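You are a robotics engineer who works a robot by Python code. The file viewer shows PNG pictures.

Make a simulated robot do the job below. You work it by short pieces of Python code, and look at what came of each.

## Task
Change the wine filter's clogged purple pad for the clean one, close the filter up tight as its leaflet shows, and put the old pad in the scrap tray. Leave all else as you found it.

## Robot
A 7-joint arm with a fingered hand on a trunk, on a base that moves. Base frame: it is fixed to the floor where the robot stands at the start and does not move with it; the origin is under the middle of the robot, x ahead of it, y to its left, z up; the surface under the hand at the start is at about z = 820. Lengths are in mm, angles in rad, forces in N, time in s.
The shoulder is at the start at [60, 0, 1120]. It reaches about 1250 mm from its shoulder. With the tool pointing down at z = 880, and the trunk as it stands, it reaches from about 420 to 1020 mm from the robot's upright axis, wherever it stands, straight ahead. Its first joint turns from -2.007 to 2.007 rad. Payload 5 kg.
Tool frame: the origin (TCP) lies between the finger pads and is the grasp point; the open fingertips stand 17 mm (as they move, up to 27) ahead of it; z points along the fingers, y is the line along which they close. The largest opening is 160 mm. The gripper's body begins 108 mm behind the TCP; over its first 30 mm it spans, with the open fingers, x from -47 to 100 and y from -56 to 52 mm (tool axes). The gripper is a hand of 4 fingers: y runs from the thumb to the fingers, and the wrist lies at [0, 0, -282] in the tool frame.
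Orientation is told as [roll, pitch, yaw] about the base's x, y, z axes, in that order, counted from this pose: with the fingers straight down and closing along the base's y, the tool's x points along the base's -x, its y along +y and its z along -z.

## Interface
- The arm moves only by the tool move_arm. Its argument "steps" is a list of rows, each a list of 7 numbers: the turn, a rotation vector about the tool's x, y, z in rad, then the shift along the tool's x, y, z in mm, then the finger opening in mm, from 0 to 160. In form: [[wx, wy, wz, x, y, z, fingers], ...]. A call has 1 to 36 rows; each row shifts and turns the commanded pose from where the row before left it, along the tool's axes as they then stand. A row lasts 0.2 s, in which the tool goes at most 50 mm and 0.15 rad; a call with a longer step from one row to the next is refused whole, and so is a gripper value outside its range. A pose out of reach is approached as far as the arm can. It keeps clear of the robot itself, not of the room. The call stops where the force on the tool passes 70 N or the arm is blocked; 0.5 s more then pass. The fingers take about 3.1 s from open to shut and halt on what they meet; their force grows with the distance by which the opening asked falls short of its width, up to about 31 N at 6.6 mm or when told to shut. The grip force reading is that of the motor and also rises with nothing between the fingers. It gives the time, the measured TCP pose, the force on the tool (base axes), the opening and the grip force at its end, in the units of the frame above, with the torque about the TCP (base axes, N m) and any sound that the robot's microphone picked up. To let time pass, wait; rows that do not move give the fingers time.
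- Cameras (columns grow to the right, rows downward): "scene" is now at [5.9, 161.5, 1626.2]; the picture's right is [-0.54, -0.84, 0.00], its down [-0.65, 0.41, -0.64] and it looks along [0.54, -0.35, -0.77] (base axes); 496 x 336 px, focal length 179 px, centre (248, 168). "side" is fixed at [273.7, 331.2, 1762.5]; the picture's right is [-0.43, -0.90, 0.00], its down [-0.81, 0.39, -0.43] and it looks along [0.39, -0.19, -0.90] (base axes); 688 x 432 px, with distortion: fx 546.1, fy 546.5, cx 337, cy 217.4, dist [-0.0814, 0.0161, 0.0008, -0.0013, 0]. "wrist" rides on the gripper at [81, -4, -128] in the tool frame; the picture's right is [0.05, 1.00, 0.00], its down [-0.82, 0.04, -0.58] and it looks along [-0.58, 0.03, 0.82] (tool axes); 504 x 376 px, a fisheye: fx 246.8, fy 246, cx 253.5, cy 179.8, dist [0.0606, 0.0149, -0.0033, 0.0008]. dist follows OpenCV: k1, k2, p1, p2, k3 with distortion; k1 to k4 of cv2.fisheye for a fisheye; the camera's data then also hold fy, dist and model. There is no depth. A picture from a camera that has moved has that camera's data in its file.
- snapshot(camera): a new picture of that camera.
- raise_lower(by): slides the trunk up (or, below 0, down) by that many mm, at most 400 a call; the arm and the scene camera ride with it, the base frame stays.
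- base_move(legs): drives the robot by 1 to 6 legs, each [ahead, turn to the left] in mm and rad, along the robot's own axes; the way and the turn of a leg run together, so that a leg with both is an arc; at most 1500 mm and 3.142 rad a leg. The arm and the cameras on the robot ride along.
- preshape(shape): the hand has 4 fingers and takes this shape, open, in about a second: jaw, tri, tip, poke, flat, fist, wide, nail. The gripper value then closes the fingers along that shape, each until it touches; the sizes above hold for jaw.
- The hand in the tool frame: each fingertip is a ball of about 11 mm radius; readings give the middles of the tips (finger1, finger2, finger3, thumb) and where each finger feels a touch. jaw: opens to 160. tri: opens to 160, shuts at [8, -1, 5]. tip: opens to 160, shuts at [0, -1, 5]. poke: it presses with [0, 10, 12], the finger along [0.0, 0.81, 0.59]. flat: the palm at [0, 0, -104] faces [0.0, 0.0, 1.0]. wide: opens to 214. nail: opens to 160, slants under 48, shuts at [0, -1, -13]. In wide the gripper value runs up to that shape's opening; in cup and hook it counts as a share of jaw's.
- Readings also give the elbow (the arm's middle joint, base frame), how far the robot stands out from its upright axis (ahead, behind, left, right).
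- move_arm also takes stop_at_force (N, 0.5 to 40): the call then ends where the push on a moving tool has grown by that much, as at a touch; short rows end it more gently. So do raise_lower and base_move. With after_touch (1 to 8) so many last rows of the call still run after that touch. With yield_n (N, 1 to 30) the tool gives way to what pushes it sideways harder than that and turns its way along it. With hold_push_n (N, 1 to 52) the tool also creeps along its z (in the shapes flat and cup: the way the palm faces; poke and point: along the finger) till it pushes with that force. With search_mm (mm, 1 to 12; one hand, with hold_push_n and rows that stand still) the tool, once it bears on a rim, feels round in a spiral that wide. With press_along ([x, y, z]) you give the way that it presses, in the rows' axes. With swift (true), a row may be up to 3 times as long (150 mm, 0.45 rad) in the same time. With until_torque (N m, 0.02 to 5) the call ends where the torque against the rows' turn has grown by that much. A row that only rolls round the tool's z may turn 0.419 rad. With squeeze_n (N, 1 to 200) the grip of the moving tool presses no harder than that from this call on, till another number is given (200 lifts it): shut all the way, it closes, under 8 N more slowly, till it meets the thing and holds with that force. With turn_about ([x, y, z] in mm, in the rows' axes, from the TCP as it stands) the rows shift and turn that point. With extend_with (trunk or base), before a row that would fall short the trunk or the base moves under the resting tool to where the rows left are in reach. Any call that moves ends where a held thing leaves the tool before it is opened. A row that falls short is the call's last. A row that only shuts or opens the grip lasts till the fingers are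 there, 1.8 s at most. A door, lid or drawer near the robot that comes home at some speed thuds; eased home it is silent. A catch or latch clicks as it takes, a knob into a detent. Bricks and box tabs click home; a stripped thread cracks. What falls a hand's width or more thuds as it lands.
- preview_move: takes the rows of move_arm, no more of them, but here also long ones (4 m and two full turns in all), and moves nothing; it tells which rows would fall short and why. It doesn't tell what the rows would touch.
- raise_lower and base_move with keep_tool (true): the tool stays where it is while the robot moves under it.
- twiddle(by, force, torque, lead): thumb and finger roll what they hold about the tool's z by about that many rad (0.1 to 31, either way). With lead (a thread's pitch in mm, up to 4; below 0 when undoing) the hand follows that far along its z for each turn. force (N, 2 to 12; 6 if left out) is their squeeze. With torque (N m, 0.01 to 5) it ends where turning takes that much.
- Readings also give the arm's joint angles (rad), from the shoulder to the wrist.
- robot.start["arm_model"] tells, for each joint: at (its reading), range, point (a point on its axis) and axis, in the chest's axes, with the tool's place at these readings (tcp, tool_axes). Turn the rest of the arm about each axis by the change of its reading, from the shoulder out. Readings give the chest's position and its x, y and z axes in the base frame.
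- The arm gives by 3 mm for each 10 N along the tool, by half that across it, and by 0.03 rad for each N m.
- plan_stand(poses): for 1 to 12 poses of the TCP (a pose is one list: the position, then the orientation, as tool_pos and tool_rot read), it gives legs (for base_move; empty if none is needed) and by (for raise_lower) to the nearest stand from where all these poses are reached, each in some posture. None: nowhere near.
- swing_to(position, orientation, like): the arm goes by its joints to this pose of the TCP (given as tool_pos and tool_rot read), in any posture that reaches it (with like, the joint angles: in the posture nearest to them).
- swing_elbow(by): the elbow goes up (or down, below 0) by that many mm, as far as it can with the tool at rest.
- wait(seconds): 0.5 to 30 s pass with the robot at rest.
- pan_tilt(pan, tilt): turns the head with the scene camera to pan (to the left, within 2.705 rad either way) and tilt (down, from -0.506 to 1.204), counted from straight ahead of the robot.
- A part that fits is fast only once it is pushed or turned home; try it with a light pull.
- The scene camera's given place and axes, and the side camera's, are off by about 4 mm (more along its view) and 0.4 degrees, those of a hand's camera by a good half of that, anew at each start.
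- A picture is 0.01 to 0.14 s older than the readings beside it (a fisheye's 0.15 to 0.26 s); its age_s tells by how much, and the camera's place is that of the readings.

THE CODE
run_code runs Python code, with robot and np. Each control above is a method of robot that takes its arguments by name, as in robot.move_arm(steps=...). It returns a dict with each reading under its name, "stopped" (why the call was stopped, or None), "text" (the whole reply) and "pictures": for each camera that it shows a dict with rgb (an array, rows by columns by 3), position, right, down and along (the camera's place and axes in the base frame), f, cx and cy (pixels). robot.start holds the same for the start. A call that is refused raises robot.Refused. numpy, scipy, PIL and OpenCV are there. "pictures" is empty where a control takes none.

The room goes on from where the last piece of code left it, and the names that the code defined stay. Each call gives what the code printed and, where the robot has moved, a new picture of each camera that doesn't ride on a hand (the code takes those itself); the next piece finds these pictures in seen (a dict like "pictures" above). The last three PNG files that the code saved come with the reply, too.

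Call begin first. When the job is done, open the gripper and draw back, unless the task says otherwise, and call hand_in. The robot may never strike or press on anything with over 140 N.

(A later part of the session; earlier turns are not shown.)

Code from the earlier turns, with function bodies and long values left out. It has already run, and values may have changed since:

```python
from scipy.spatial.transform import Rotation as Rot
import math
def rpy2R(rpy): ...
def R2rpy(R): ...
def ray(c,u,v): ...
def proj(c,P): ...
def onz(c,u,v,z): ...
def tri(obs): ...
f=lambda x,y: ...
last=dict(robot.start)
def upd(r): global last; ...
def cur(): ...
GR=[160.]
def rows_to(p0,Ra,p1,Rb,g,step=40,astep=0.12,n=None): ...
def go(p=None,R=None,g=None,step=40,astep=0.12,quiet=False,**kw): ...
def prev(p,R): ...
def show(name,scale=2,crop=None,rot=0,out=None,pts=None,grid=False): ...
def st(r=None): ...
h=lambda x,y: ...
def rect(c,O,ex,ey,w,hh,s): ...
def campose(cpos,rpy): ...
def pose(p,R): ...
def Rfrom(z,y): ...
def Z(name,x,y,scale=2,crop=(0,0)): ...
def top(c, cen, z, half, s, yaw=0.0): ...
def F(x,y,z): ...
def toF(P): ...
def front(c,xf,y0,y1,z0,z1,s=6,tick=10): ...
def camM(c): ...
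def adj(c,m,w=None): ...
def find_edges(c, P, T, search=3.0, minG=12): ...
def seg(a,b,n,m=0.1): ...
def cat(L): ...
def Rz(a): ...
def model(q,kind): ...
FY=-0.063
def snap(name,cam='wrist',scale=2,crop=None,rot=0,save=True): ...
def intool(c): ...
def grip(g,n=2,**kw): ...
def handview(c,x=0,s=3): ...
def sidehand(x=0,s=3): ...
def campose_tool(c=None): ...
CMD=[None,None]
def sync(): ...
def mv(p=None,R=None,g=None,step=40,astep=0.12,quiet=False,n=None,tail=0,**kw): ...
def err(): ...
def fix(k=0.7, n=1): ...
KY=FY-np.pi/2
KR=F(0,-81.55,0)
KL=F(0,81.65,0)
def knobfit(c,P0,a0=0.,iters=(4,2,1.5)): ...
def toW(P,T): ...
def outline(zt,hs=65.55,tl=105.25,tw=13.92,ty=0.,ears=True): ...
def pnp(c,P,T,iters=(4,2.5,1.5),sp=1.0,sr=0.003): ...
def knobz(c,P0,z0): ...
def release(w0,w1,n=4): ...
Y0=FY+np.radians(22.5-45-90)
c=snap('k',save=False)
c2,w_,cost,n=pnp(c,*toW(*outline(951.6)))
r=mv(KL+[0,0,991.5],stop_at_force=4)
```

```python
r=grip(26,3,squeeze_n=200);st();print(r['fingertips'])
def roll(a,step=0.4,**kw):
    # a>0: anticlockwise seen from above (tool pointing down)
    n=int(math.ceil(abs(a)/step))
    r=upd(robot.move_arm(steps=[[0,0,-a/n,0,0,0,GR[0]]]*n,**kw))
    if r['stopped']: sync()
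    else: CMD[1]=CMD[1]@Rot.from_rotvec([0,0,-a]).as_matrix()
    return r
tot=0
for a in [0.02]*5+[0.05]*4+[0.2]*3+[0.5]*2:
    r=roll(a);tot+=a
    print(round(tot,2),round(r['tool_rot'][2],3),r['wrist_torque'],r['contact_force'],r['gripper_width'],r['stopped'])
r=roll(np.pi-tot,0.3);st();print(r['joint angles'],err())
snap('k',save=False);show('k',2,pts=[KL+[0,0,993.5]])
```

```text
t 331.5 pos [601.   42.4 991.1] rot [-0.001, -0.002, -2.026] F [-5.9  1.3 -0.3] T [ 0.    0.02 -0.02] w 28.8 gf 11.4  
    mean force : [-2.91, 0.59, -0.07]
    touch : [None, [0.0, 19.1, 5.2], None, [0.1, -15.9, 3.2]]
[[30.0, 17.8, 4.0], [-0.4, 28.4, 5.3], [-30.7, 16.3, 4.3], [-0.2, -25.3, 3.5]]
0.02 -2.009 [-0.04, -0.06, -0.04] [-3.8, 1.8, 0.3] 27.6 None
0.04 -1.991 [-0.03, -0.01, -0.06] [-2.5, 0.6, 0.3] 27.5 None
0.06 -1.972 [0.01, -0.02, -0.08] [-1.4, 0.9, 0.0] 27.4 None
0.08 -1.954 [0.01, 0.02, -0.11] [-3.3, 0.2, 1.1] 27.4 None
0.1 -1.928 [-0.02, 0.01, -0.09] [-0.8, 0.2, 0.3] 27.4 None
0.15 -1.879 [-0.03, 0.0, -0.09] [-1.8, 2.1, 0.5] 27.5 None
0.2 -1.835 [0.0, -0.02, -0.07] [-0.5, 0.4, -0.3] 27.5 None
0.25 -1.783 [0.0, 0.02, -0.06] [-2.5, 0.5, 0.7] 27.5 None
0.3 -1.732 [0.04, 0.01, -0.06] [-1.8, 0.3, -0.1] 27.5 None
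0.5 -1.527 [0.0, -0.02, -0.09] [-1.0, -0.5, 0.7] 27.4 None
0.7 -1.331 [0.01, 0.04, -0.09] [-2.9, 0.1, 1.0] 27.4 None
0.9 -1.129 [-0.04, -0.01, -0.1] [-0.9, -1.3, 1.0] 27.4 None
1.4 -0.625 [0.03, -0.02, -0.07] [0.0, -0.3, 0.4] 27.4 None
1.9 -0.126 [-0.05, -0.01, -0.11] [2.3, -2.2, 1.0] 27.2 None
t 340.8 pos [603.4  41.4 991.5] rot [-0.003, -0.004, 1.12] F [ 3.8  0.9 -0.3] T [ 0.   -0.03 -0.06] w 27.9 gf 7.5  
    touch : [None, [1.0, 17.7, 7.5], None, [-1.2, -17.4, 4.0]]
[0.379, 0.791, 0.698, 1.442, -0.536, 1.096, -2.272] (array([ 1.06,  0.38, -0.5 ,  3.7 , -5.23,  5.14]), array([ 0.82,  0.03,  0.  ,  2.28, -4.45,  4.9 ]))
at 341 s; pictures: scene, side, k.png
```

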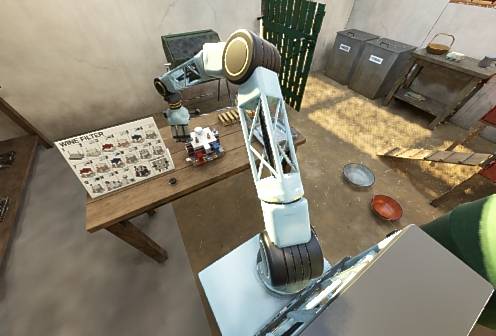

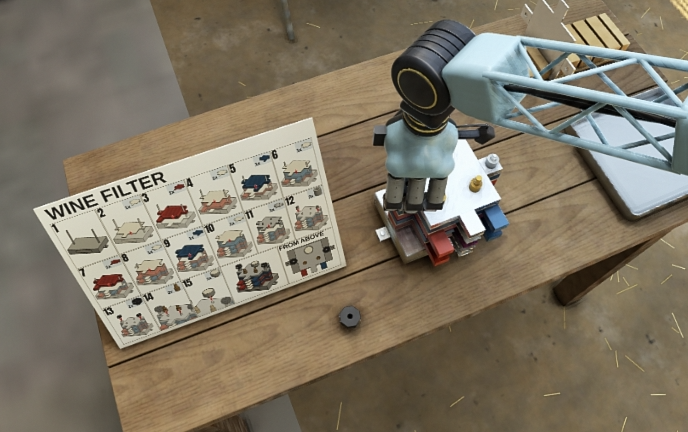

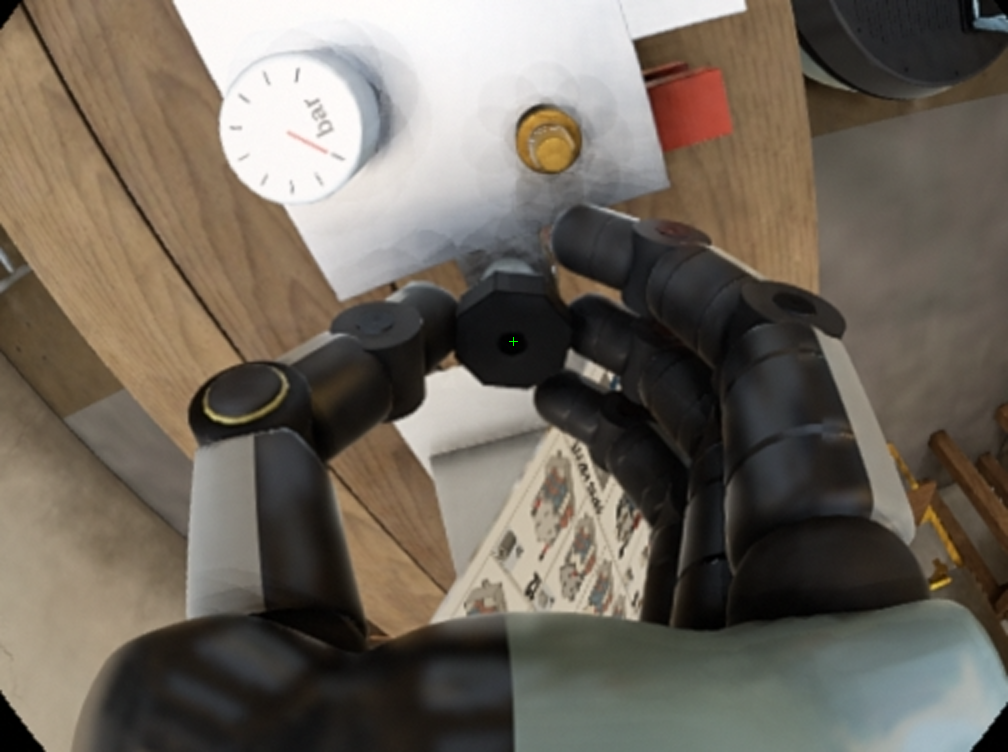

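```python
def knobang(c,P0,z0):
    x,_=knobz(c,P0,z0);return x
zk=991.5+0.7;nst=1
for i in range(6):
    grip(48,2);roll(-np.pi)
    c=snap('k',save=False);x=knobang(c,KL,zk+2)
    a=(x[3]-FY+np.pi/8)%(np.pi/4)-np.pi/8
    mv(KL+[0,0,zk+0.3],[0,0,Y0+a],quiet=True);fix(0.5)
    r=grip(21,3)
    r=roll(np.pi,0.3);zk+=0.66;nst+=1
    print(nst,x,round(a,2),r['tool_pos'],r['wrist_torque'],r['contact_force'],r['gripper_width'],r['grasp_force'],r['stopped'])
    if r['stopped']: break
snap('k',save=False);show('k',2,pts=[KL+[0,0,993.5]])
```

```text
2 [602.    41.46 993.69   0.63] -0.09 [605.7, 40.4, 992.6] [0.05, 0.05, -0.02] [4.4, 0.3, 1.3] 24.1 16.1 None
3 [602.53  40.18 991.76   0.65] -0.08 [605.3, 41.9, 993.6] [0.03, 0.01, -0.06] [7.2, 0.6, 2.5] 24.1 16.1 None
4 [600.68  40.68 993.52   0.61] -0.12 [604.9, 41.1, 994.0] [0.01, -0.03, -0.03] [6.6, -1.9, 0.4] 23.4 14.8 None
5 [600.68  39.86 994.76   0.59] -0.13 [604.9, 41.0, 995.3] [0.09, 0.02, -0.02] [7.5, -0.2, 0.3] 24.2 14.4 None
6 [602.41  40.48 994.27   0.58] -0.14 [605.9, 41.2, 995.6] [0.05, 0.05, -0.06] [7.2, -0.8, 0.8] 26.5 24.8 None
7 [601.44  41.38 995.1   -0.2 ] -0.14 [605.1, 40.6, 996.2] [0.01, 0.03, -0.05] [5.3, -3.3, 3.2] 24.3 18.3 None
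at 402 s; pictures: scene, side, k.png
```

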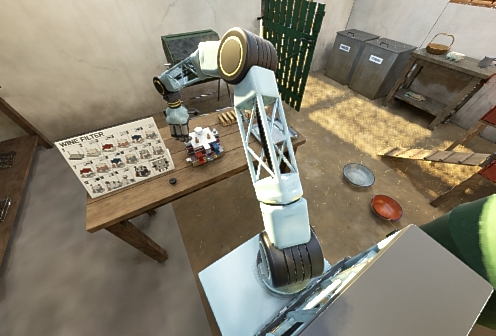

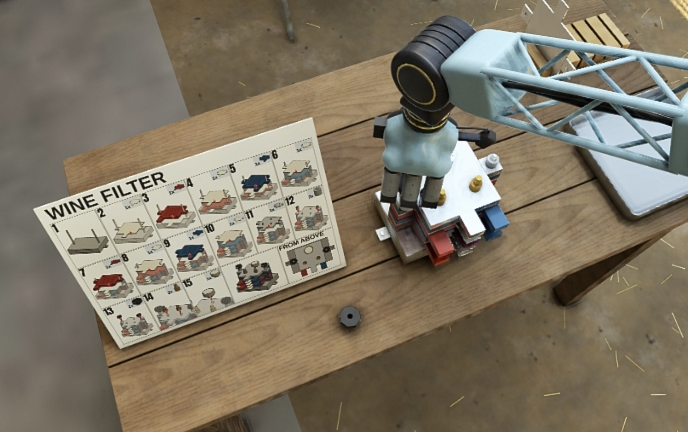

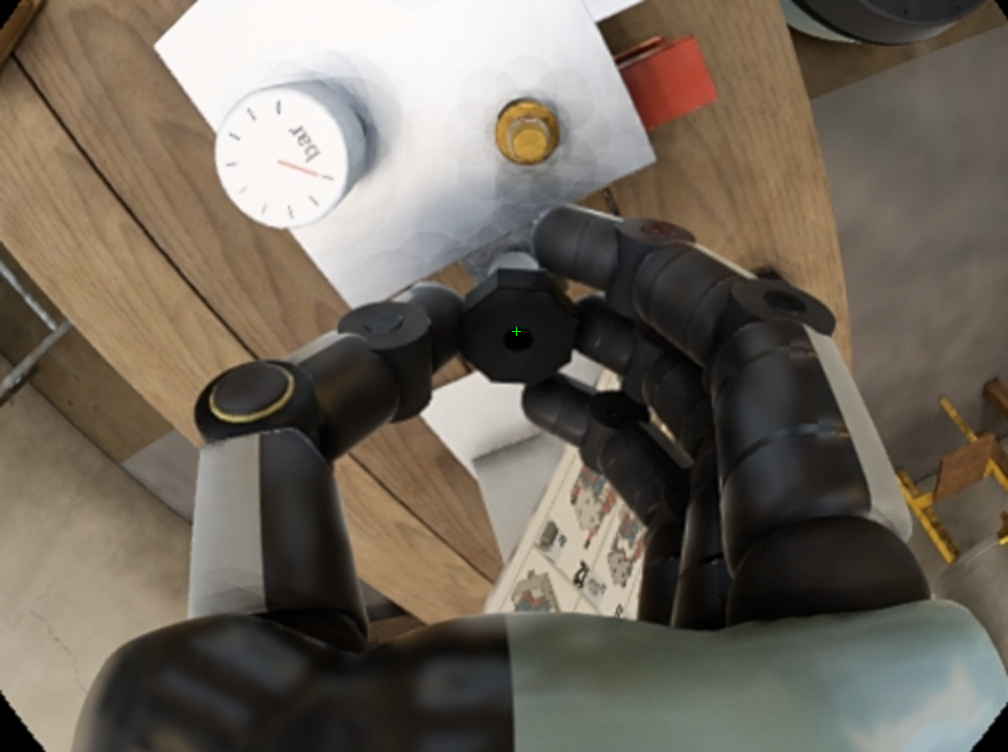

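```python
def meanF(t=0.6): 
    r=upd(robot.wait(seconds=t));return np.array(r.get('mean force',r['contact_force']))
def pulltest(d=3.):
    f0=meanF();P=CMD[0].copy()
    mv(P+[0,0,d],quiet=True,tail=1);f1=meanF()
    free=(f0[2]-f1[2])<1.5 and abs(f1[2])<1.8
    print('pull',f0,f1,last['tool_pos'],'FREE' if free else 'held')
    if not free: mv(P,quiet=True)
    return free
free=pulltest()
while not free and nst<12:
    grip(48,2);roll(-np.pi)
    c=snap('k',save=False);x=knobang(c,KL,zk+2)
    a=(x[3]-FY+np.pi/8)%(np.pi/4)-np.pi/8
    Rk=rpy2R([0,0,Y0+a])
    mv(KL+[0,0,zk+0.3],Rk,quiet=True);fix(0.5)
    r=grip(24,3)
    r=roll(np.pi,0.3);zk+=0.6;nst+=1
    print(nst,x,round(a,2),r['tool_pos'],r['wrist_torque'],r['contact_force'],r['gripper_width'],r['grasp_force'],r['stopped'])
    if r['stopped']: break
    free=pulltest()
snap('k',save=False);show('k',2,pts=[KL+[0,0,993.5]])
```

```text
pull [ 5.87 -1.41  2.49] [ 6.25 -0.45 -2.93] [604.9, 40.5, 996.7] held
8 [603.52  43.2  999.45   0.54] -0.18 [604.1, 41.9, 997.4] [0.01, -0.01, -0.02] [4.4, 0.0, 1.8] 25.8 8.8 None
pull [3.74 0.29 1.95] [ 3.66  0.48 -3.97] [605.1, 41.3, 997.6] held
9 [603.53  43.42 999.81   0.55] -0.17 [604.2, 41.9, 998.4] [0.02, -0.01, 0.02] [2.9, -0.7, 1.0] 26.4 10.5 None
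pull [3.64 0.44 1.47] [ 2.5  -0.4  -0.19] [603.9, 41.0, 999.2] held
10 [601.54  41.67 996.63   0.46] -0.26 [604.1, 40.2, 999.0] [0.03, 0.02, 0.0] [2.3, 2.9, 2.3] 25.8 8.1 None
pull [2.41 1.99 2.12] [ 1.41  1.76 -0.68] [602.5, 40.6, 999.7] held
11 [ 602.75   43.11 1000.55   -0.32] -0.26 [604.7, 40.4, 998.0] [0.01, 0.01, 0.03] [3.8, 0.6, 1.8] 25.9 9.3 None
pull [2.38 0.98 2.49] [ 2.21  1.01 -0.71] [604.0, 40.6, 999.9] held
12 [ 602.82   43.31 1000.05    0.42] -0.31 [604.2, 40.9, 997.4] [0.02, 0.02, -0.02] [1.7, -0.5, 2.4] 25.3 8.1 None
pull [2.   0.34 1.79] [ 0.61  0.75 -0.9 ] [602.7, 39.3, 1000.9] held
at 464 s; pictures: scene, side, k.png
```

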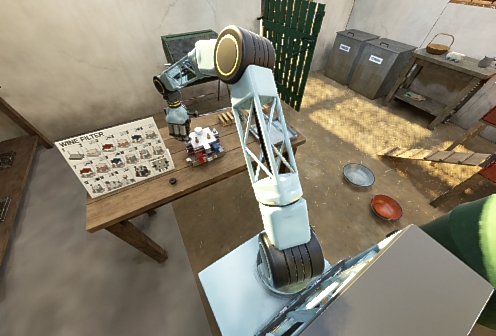

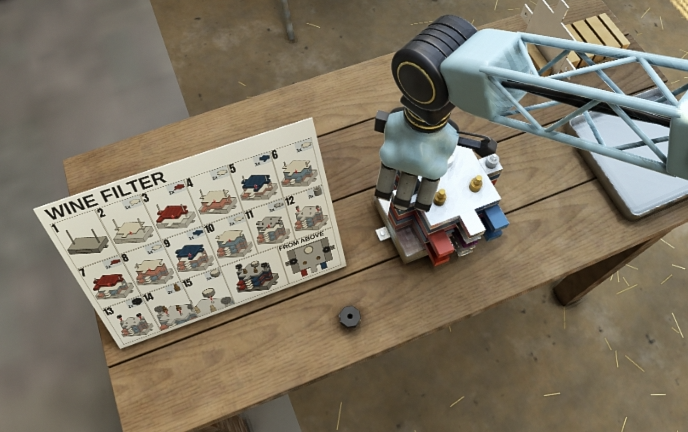

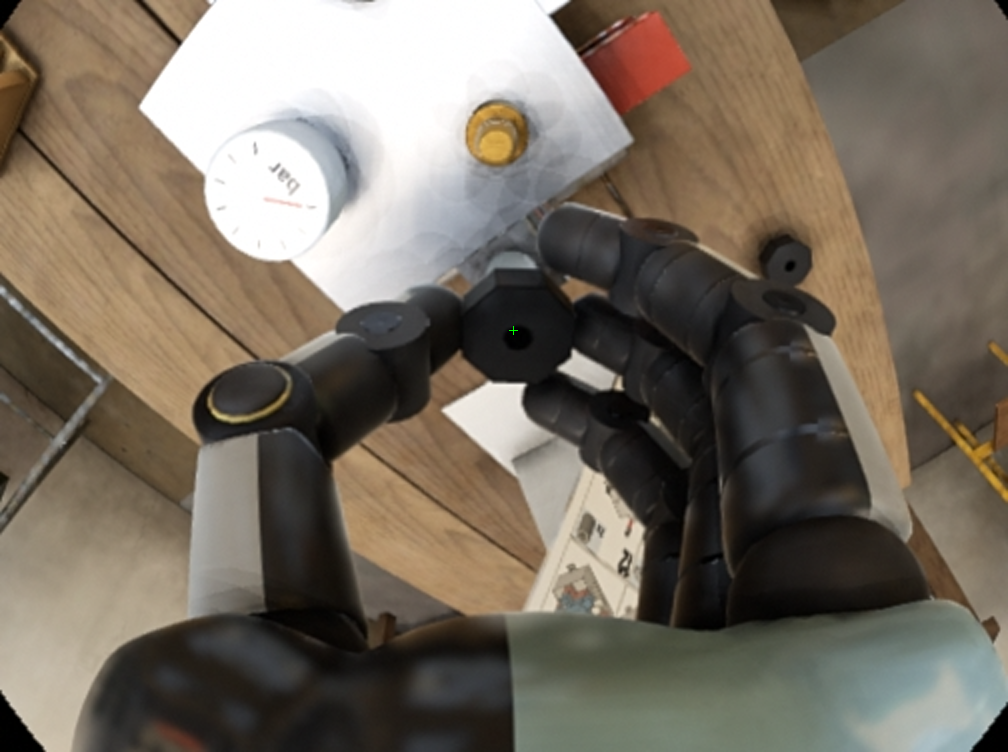

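```python
grip(18,2)
r=mv(CMD[0]+[0,0,30],step=3,stop_at_force=8)
print(meanF())
if not r['stopped']:
    mv(CMD[0]+[0,0,35],[0,0,1.2],quiet=True)
    c=snap('k');x,cost,n=knobfit(intool(c),np.array([0,0,-2.]),0.39);print(x,cost,n)
```

```text
t 467.3 pos [ 603.1   39.7 1028.2] rot [-0.001, -0.005, 0.806] F [-0.1 -0.2  0. ] T [0.01 0.01 0.  ] w 21.5 gf 17.0  
    touch : [None, [-0.2, 20.8, 7.0], None, [-0.2, -14.1, 4.9]]
[-0.03 -0.1  -0.55]
[ 3.2   3.53 -3.46  0.45] 1.3142312553357347 23
at 469 s; pictures: scene, side, k.png
```

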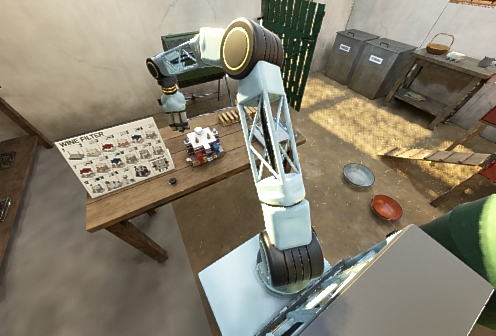

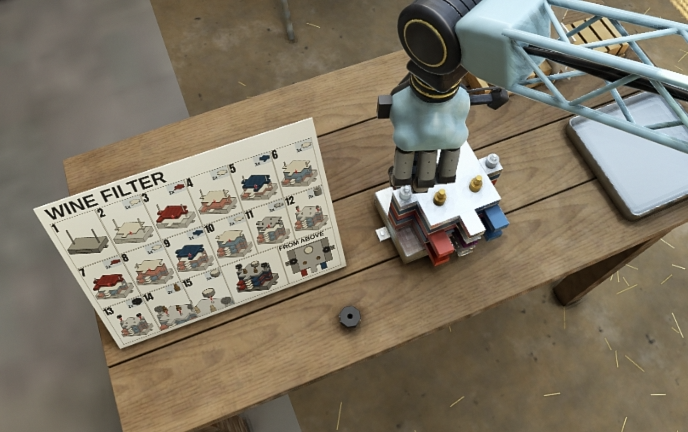

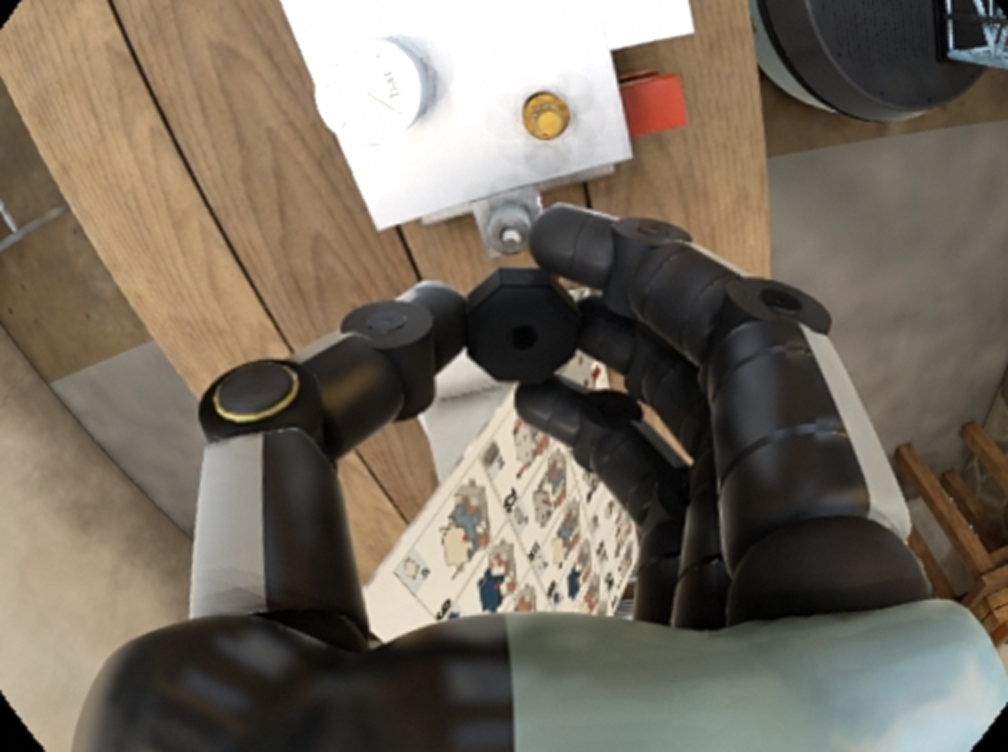

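```python
mv([520,60,1075],[0,0,1.45],quiet=True)
mv([488,285,1075],[0,0,1.45],quiet=True)
mv([488,285,865],quiet=True);print(fix(0.6))
r=mv([488,285,833],step=2,stop_at_force=2.5)
r=release(24,50);st()
mv(CMD[0]+[0,0,50],step=15)
c=snap('k')
x,_=knobz(c,np.array([485,285,0.]),844);print(x,_);K2=np.array([_[0],x[1],0])
```

```text
(array([-1.56,  0.6 , -0.66,  2.25, -0.56,  1.16]), array([-0.4 , -1.1 , -0.6 ,  2.98, -0.36, -2.  ]))
t 477.2 pos [488.5 286.7 841.5] rot [0.0, -0.003, 1.448] F [-1.1  0.2  0.2] T [-0.03  0.06 -0.03] w 21.1 gf 14.5 STOP stopped in row 14: the force on the tool changed by as much as was asked; the commanded pose now lies on the row's line, as far along as the tool got
    touch : [None, [-0.3, 20.8, 6.5], None, [-0.2, -14.9, 4.6]]
    stopped in row 14 : the force on the tool changed by as much as was asked; the commanded pose now lies on the row's line, as far along as the tool got
t 479.6 pos [488.5 286.6 841.2] rot [0.0, -0.003, 1.448] F [-0.7  0.3  0.9] T [-0.01 -0.05  0.03] w 49.7 gf 0.0  
    mean force : [0.05, -0.02, 0.29]
t 480.8 pos [488.6 286.7 892.3] rot [-0.002, -0.003, 1.448] F [0.3 0.8 0. ] T [0.   0.02 0.02] w 49.8 gf 0.1  
[484.74 284.8  844.48   0.27] [484.74 285.   844.05]
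at 481 s; pictures: scene, side, k.png
```

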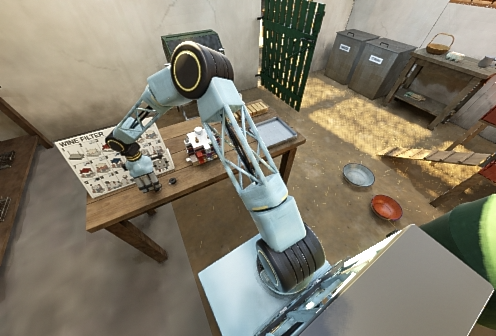

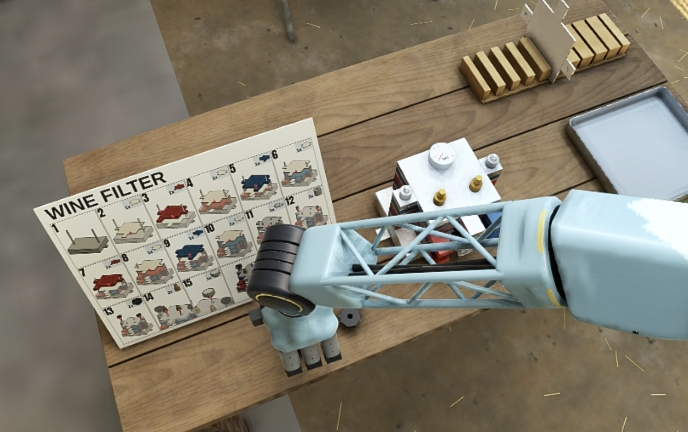

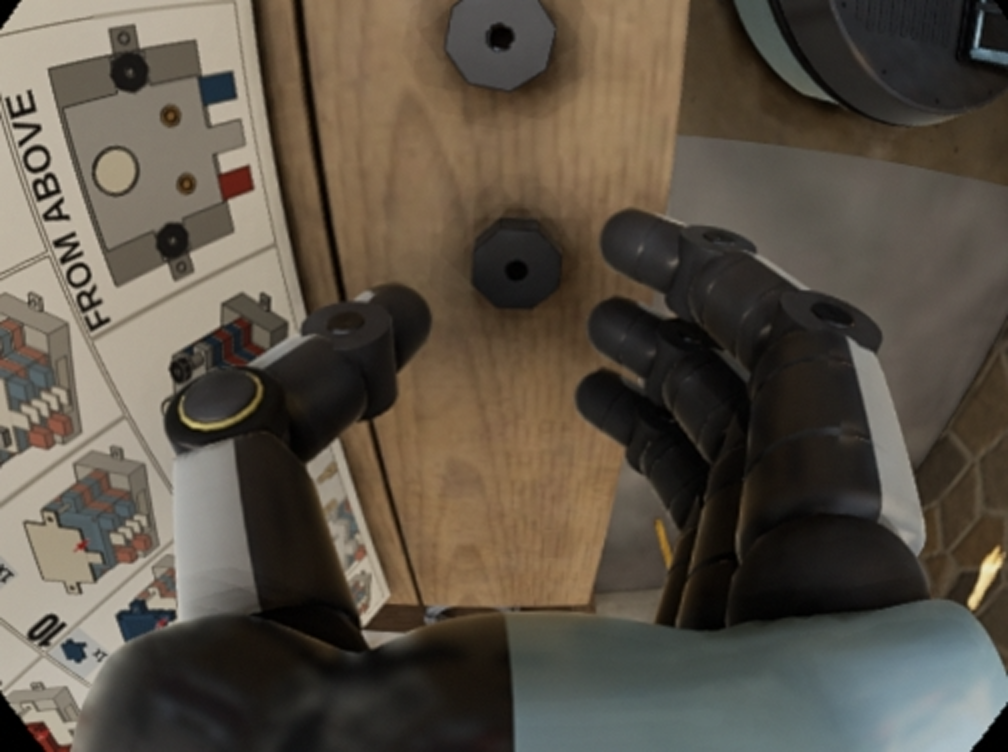

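```python
mv([488,285,1080],quiet=True)
upd(robot.preshape(shape='tip'));GR[0]=160
SY=FY+np.pi/2
mv([520,60,1080],[0,0,SY],g=38,quiet=True)
mv(KL+[0,0,1040],quiet=True);print(fix(0.6),last['joint angles'])
snap('s0',save=False)
r=mv(KL+[0,0,971],stop_at_force=4);print(fix(0.5))
c=snap('s1',save=False);show('s1',6,(180,100,330,220),pts=[KL+[0,0,z] for z in (951.6,969.6,980)])
show('s0',8,(200,70,310,170),pts=[KL+[0,0,z] for z in (951.6,969.6,980)])
```

```text
(array([ 0.26,  1.73,  1.33, -1.55,  2.25, -3.19]), array([ 0.22,  0.63,  1.1 , -0.87,  2.06, -4.8 ])) [0.391, 0.759, 0.738, 1.398, -0.525, 1.187, -2.667]
t 489.8 pos [602.5  40.2 970.6] rot [0.002, 0.003, 1.503] F [-0.3 -0.3  1.4] T [ 0.01 -0.01 -0.02] w 39.3 gf 0.2  
(array([-0.78,  0.38,  0.46, -1.15,  2.47, -3.  ]), array([ 0.22, -1.27, -0.8 , -0.87,  2.06, -4.8 ]))
at 490 s; pictures: scene, side, s1.png, s0.png
```

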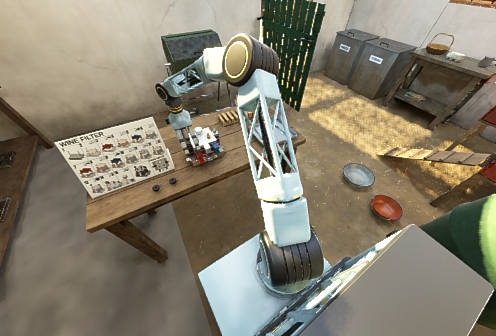

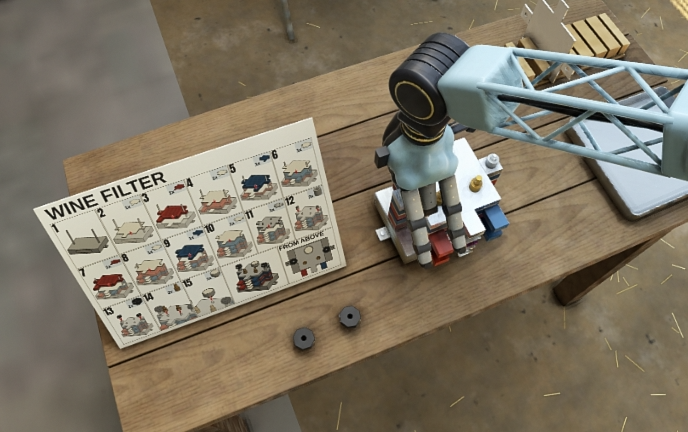

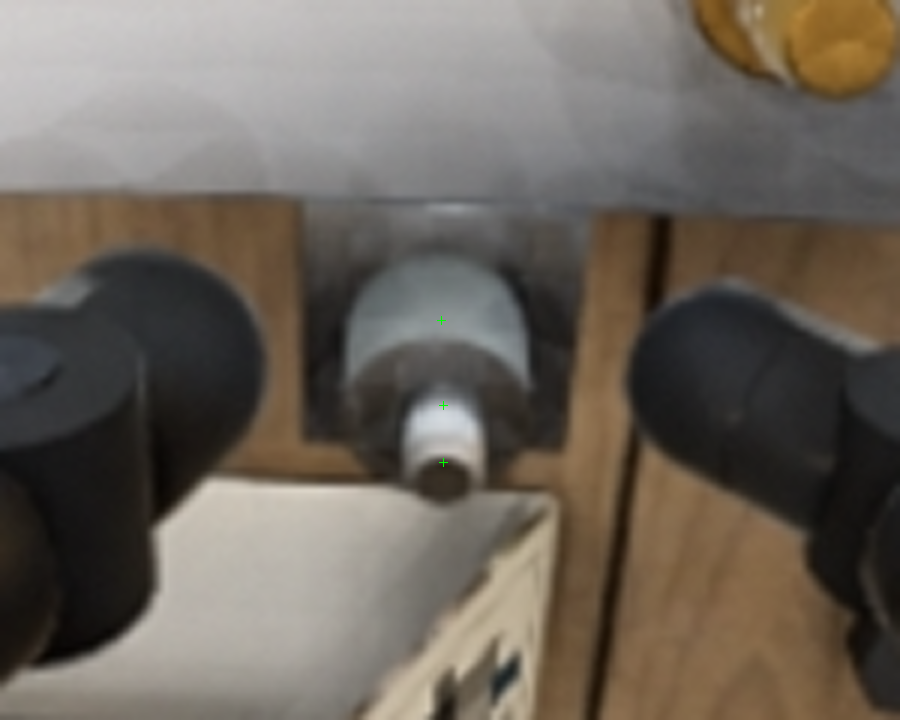

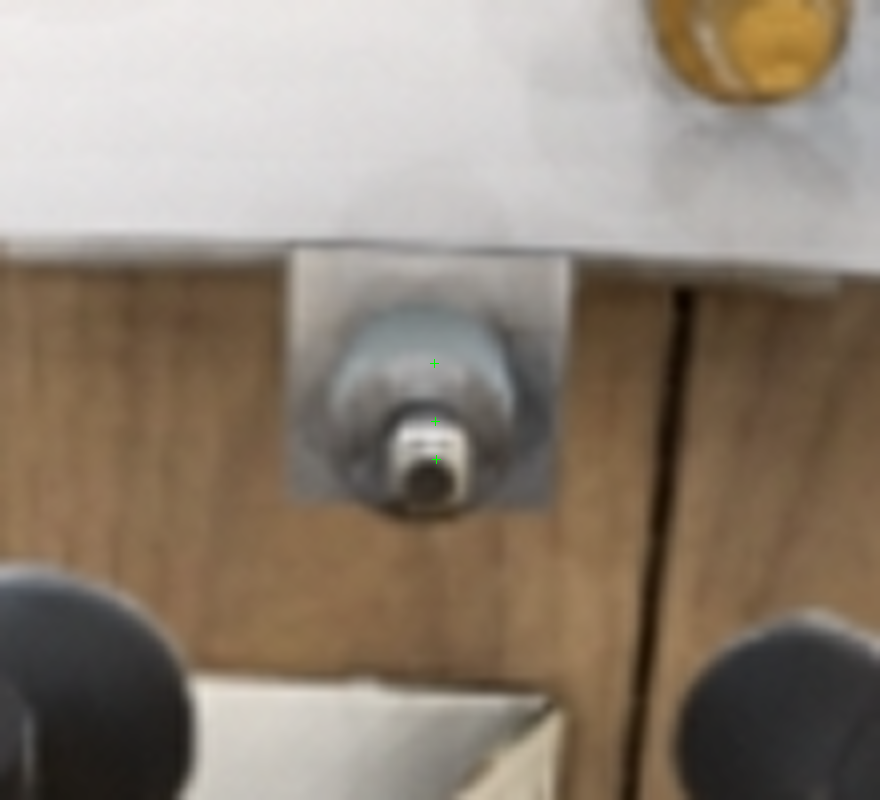

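```python
r=grip(12,3,squeeze_n=10);st();print(r['fingertips'])
snap('s2',save=False)
r=mv(CMD[0]+[0,0,45],step=4,stop_at_force=6)
c=snap('s3',save=False);show('s3',6,(180,100,330,220))
```

```text
t 492.2 pos [602.6  40.2 970.6] rot [0.004, 0.001, 1.503] F [ 0.  -0.9  1.1] T [ 0.    0.06 -0.01] w 17.4 gf 9.7  
    mean force : [0.02, 0.11, 0.29]
    touch : [None, [-0.3, 10.4, 6.8], None, [-2.3, -10.2, 3.8]]
[[30.4, 105.3, 0.4], [1.0, 17.9, 6.1], [-30.2, 105.5, 0.4], [-0.4, -20.0, 3.1]]
t 495.0 pos [ 603.7   40.4 1017.4] rot [0.002, 0.001, 1.503] F [-0.6  0.   0.3] T [-0.02 -0.01  0.05] w 17.1 gf 9.9  
    touch : [None, [0.8, 9.1, 4.8], None, [-2.1, -9.8, 2.8]]
at 495 s; pictures: scene, side, s3.png
```

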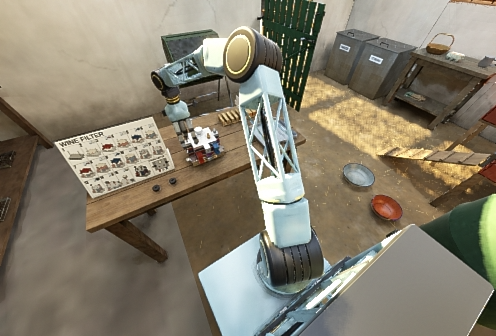

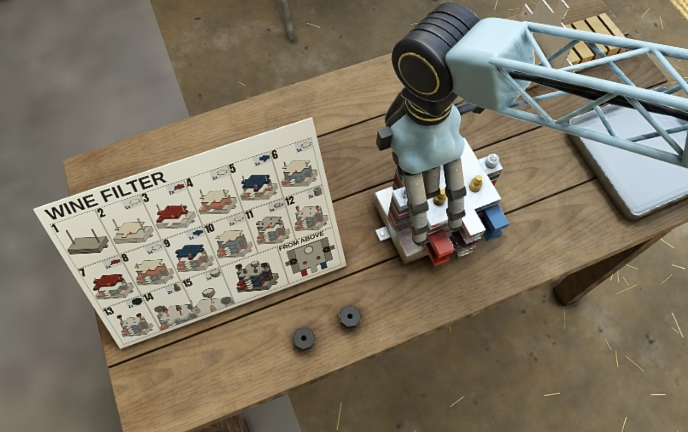

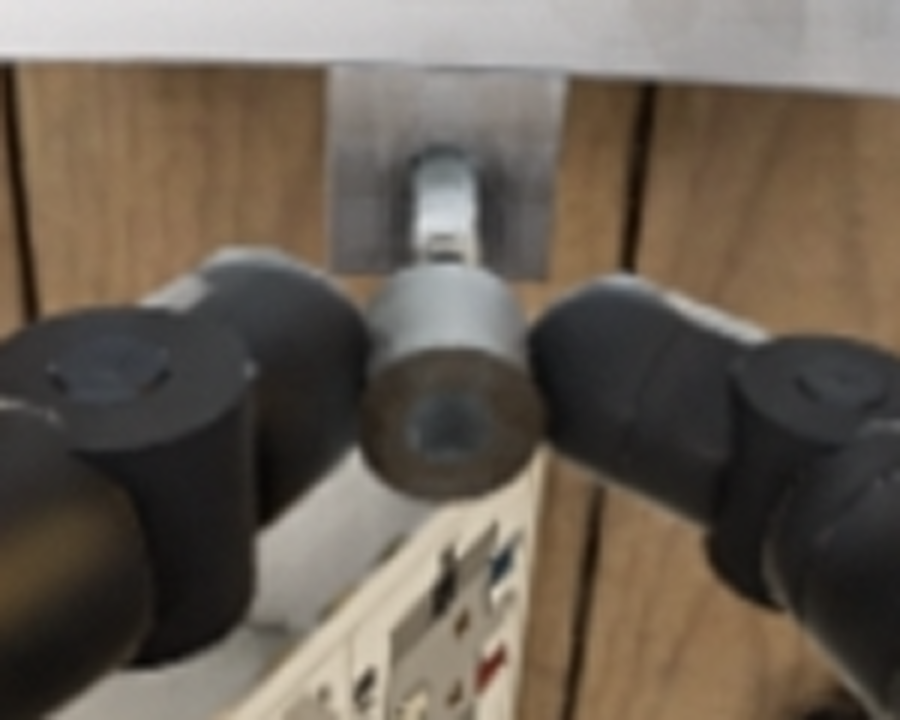

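```python
def setdown_small(xy,w0,w1,zlow=834):
    mv([510,60,1075],[0,0,SY],quiet=True)
    mv([xy[0],xy[1],1075],quiet=True)
    mv([xy[0],xy[1],858],quiet=True);print(fix(0.6))
    r=mv([xy[0],xy[1],zlow],step=1.5,stop_at_force=2.5)
    P=CMD[0].copy()
    r=release(w0,w1);st()
    mv(CMD[0]+[0,0,45],step=12,quiet=True)
    return P
mv(CMD[0]+[0,0,40],quiet=True)
SP1=setdown_small((492,365),17,36)
snap('sp1',save=False);show('sp1',4,(150,60,350,220),pts=[[SP1[0],SP1[1],838]])
mv(CMD[0]*[1,1,0]+[0,0,1075],quiet=True)
mv([510,60,1075],quiet=True)
mv(KR+[0,0,1050],[0,0,SY-0.1],g=38);print(fix(0.6),last['joint angles'])
snap('s4',save=False)
r=mv(KR+[0,0,971],stop_at_force=4);print(fix(0.5))
c=snap('s5',save=False);show('s5',6,(180,100,330,220),pts=[KR+[0,0,z] for z in (951.6,969.6,982)])
```

```text
(array([ 0.89, -0.14, -0.61, -5.77,  0.23, -4.32]), array([ 0.9 ,  0.4 , -1.1 , -3.93,  1.26, -3.8 ]))
t 505.5 pos [492.6 365.2 837.8] rot [0.001, 0.004, 1.504] F [-0.1  0.2  0.8] T [-0.01  0.03 -0.02] w 17.4 gf 10.2 STOP stopped in row 16: the force on the tool changed by as much as was asked; the commanded pose now lies on the row's line, as far along as the tool got
    touch : [None, [1.0, 9.0, 5.4], None, [-2.2, -11.6, 4.7]]
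    stopped in row 16 : the force on the tool changed by as much as was asked; the commanded pose now lies on the row's line, as far along as the tool got
t 507.6 pos [491.3 364.9 839.7] rot [-0.001, 0.004, 1.504] F [0.5 0.4 1.4] T [-0.03 -0.12  0.01] w 37.5 gf 0.2  
    mean force : [0.15, 0.06, 0.98]
    touch : [None, None, None, [-5.3, -35.3, 19.1]]
t 514.7 pos [ 594.5 -121.6 1048.1] rot [0.007, -0.003, 1.417] F [-0.1 -0.9  0. ] T [ 0.01 -0.04  0.03] w 37.4 gf 0.1  
(array([-0.51, -0.37, -0.72, -1.05, -1.26, -3.29]), array([ 0.59, -1.49, -1.8 , -0.16, -0.99, -0.8 ])) [0.595, 0.737, 0.712, 1.401, -0.496, 1.182, -2.801]
t 519.1 pos [ 592.7 -122.6  971.5] rot [0.0, 0.0, 1.407] F [-1.5 -1.4 -0.7] T [0.01 0.   0.01] w 37.4 gf 0.1  
(array([-0.5 ,  0.42, -0.35, -2.82, -2.46, -1.45]), array([ 0.19, -0.89,  0.1 ,  0.  ,  0.  , -0.8 ]))
at 520 s; pictures: scene, side, sp1.png, s5.png
```

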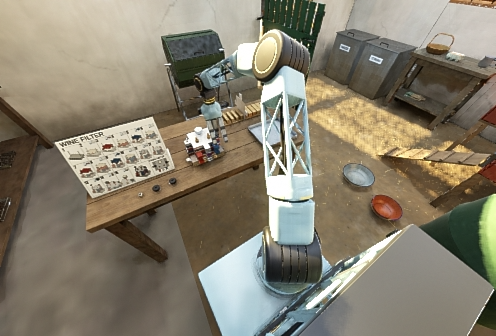

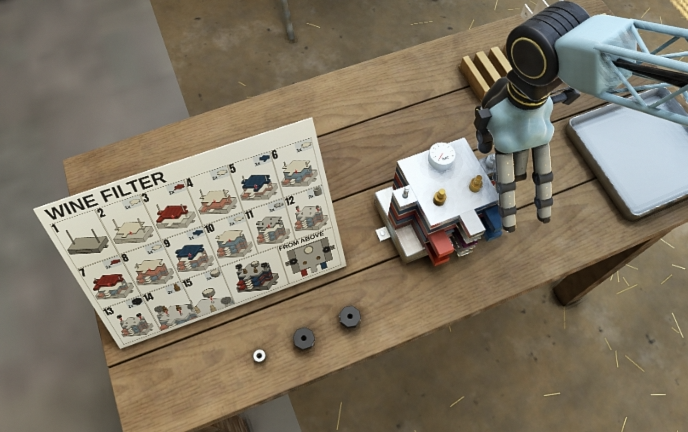

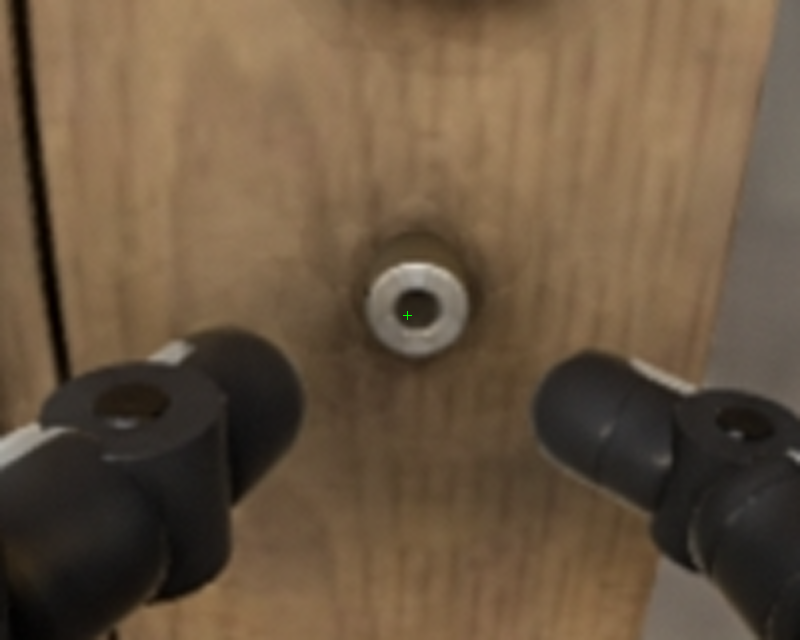

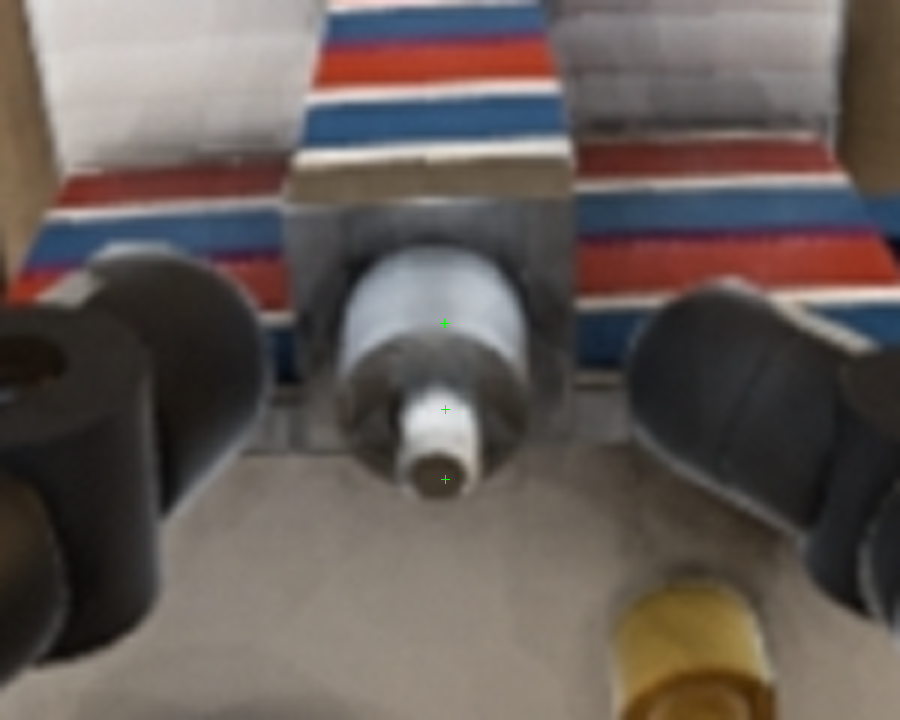

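```python
r=grip(12,3,squeeze_n=10);st()
snap('s6',save=False)
r=mv(CMD[0]+[0,0,45],step=4,stop_at_force=6)
c=snap('s7',save=False);show('s7',6,(180,100,330,220))
if not r['stopped'] and r['gripper_width']>14:
    mv(CMD[0]+[0,0,50],quiet=True)
    SP2=setdown_small((496,440),17,36)
    snap('sp2',save=False);show('sp2',4,(150,60,350,220),pts=[[SP2[0],SP2[1],838]])
    mv(CMD[0]*[1,1,0]+[0,0,1090],quiet=True)
```

```text
t 521.2 pos [ 592.3 -122.3  971.8] rot [0.0, 0.0, 1.407] F [-1.1  1.1  1.4] T [0.03 0.05 0.02] w 18.2 gf 10.1  
    mean force : [0.03, 0.27, 0.5]
    touch : [None, [-1.8, 11.7, 10.0], None, [-0.7, -11.2, 5.1]]
t 524.0 pos [ 593.3 -121.5 1015.9] rot [-0.001, 0.0, 1.407] F [ 0.7 -0.2 -0.6] T [ 0.03  0.01 -0.01] w 18.7 gf 10.2  
    touch : [None, [0.9, 9.5, 5.0], None, [-0.5, -10.4, 4.3]]
(array([-1.3 , -1.19,  0.86,  0.07,  2.24, -1.43]), array([ 0.5 , -0.5 ,  0.7 , -0.94,  1.06,  0.2 ]))
t 535.7 pos [496.1 439.2 838. ] rot [0.0, 0.001, 1.508] F [-0.2  0.6  1.6] T [-0.03 -0.05  0.  ] w 18.8 gf 10.5 STOP stopped in row 16: the force on the tool changed by as much as was asked; the commanded pose now lies on the row's line, as far along as the tool got
    touch : [None, [1.2, 8.5, 4.8], None, [-0.9, -11.7, 6.3]]
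    stopped in row 16 : the force on the tool changed by as much as was asked; the commanded pose now lies on the row's line, as far along as the tool got
t 538.0 pos [495.1 439.9 838.1] rot [-0.002, 0.001, 1.506] F [-0.9  0.   3. ] T [-0.03 -0.08  0.02] w 39.6 gf 0.0  
    mean force : [-0.53, 0.08, 1.39]
    touch : [None, None, None, [-0.5, -38.0, 18.8]]
at 542 s; pictures: scene, side, s7.png, sp2.png
```

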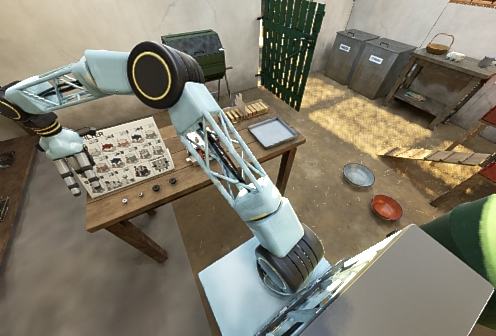

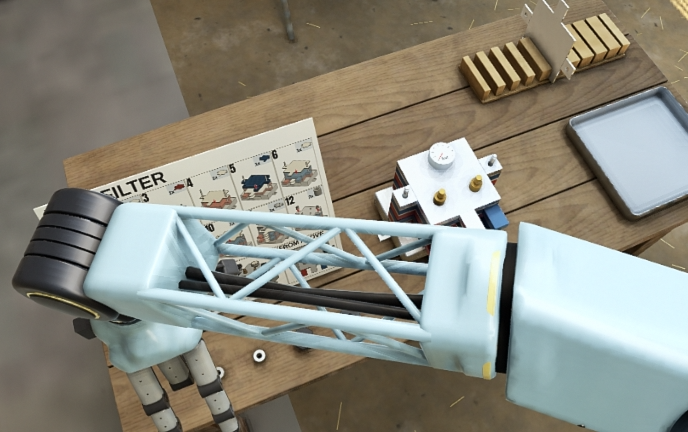

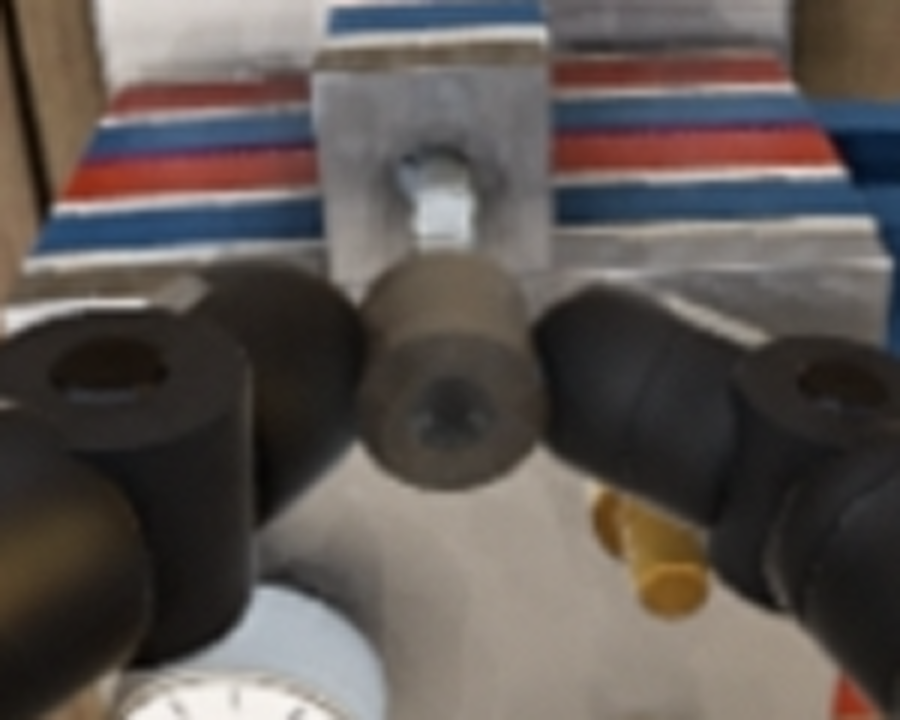

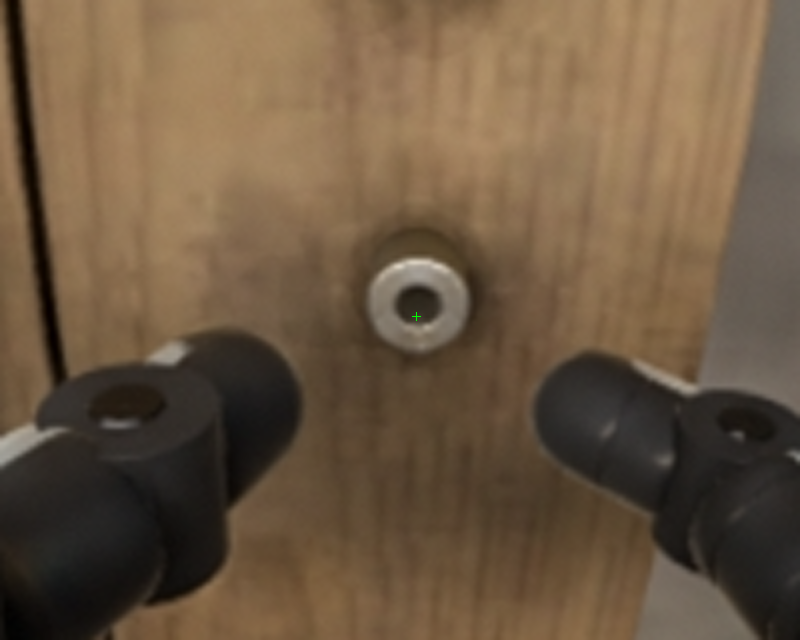

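```python
mv([480,60,1130],[0,0,0.5],quiet=True)
upd(robot.preshape(shape='jaw'));GR[0]=160
mv([460,0,1130],[0,0,KY],quiet=True)
r=upd(robot.base_move(legs=[[140,0]]));st();print(r['robot x, y, heading'],r['chest position']);sync()
mv(F(0,33,1040),[0,0,KY],g=152);print(fix(0.6,2),last['joint angles'])
c=snap('k',save=False);c2,w_,cost,n=pnp(c,*toW(*outline(951.6)));print(w_,cost,n)
show('k',2,pts=[F(0,81.6,982),F(0,-81.6,982),F(65.5,65.5,951.6),F(-65.5,65.5,951.6),F(65.5,-65.5,951.6),F(-65.5,-65.5,951.6)])
```

```text
t 550.8 pos [ 600.5    0.7 1128.8] rot [-0.002, 0.0, -1.633] F [-0.3  0.7  0. ] T [-0.01 -0.02  0.03] w 160.2 gf 0.1  
[-83.2, -0.2, 0.002] [-81.5, -0.2, 1120.9]
t 551.8 pos [ 598.5   -8.4 1040. ] rot [-0.004, 0.0, -1.631] F [-0.2 -1.  -0.3] T [ 0.01 -0.01 -0.01] w 154.9 gf 3.3  
(array([-0.53, -1.3 , -1.3 , -3.04, -7.22,  1.71]), array([ 0.18, -0.31, -1.2 , -4.43, -6.74,  1.81])) [0.113, 0.387, 0.126, 1.841, -0.063, 0.913, 0.105]
[-0.19  0.63 -0.48  2.64  2.25 -1.68] 8.0930050746144 52
at 553 s; pictures: scene, side, k.png
```

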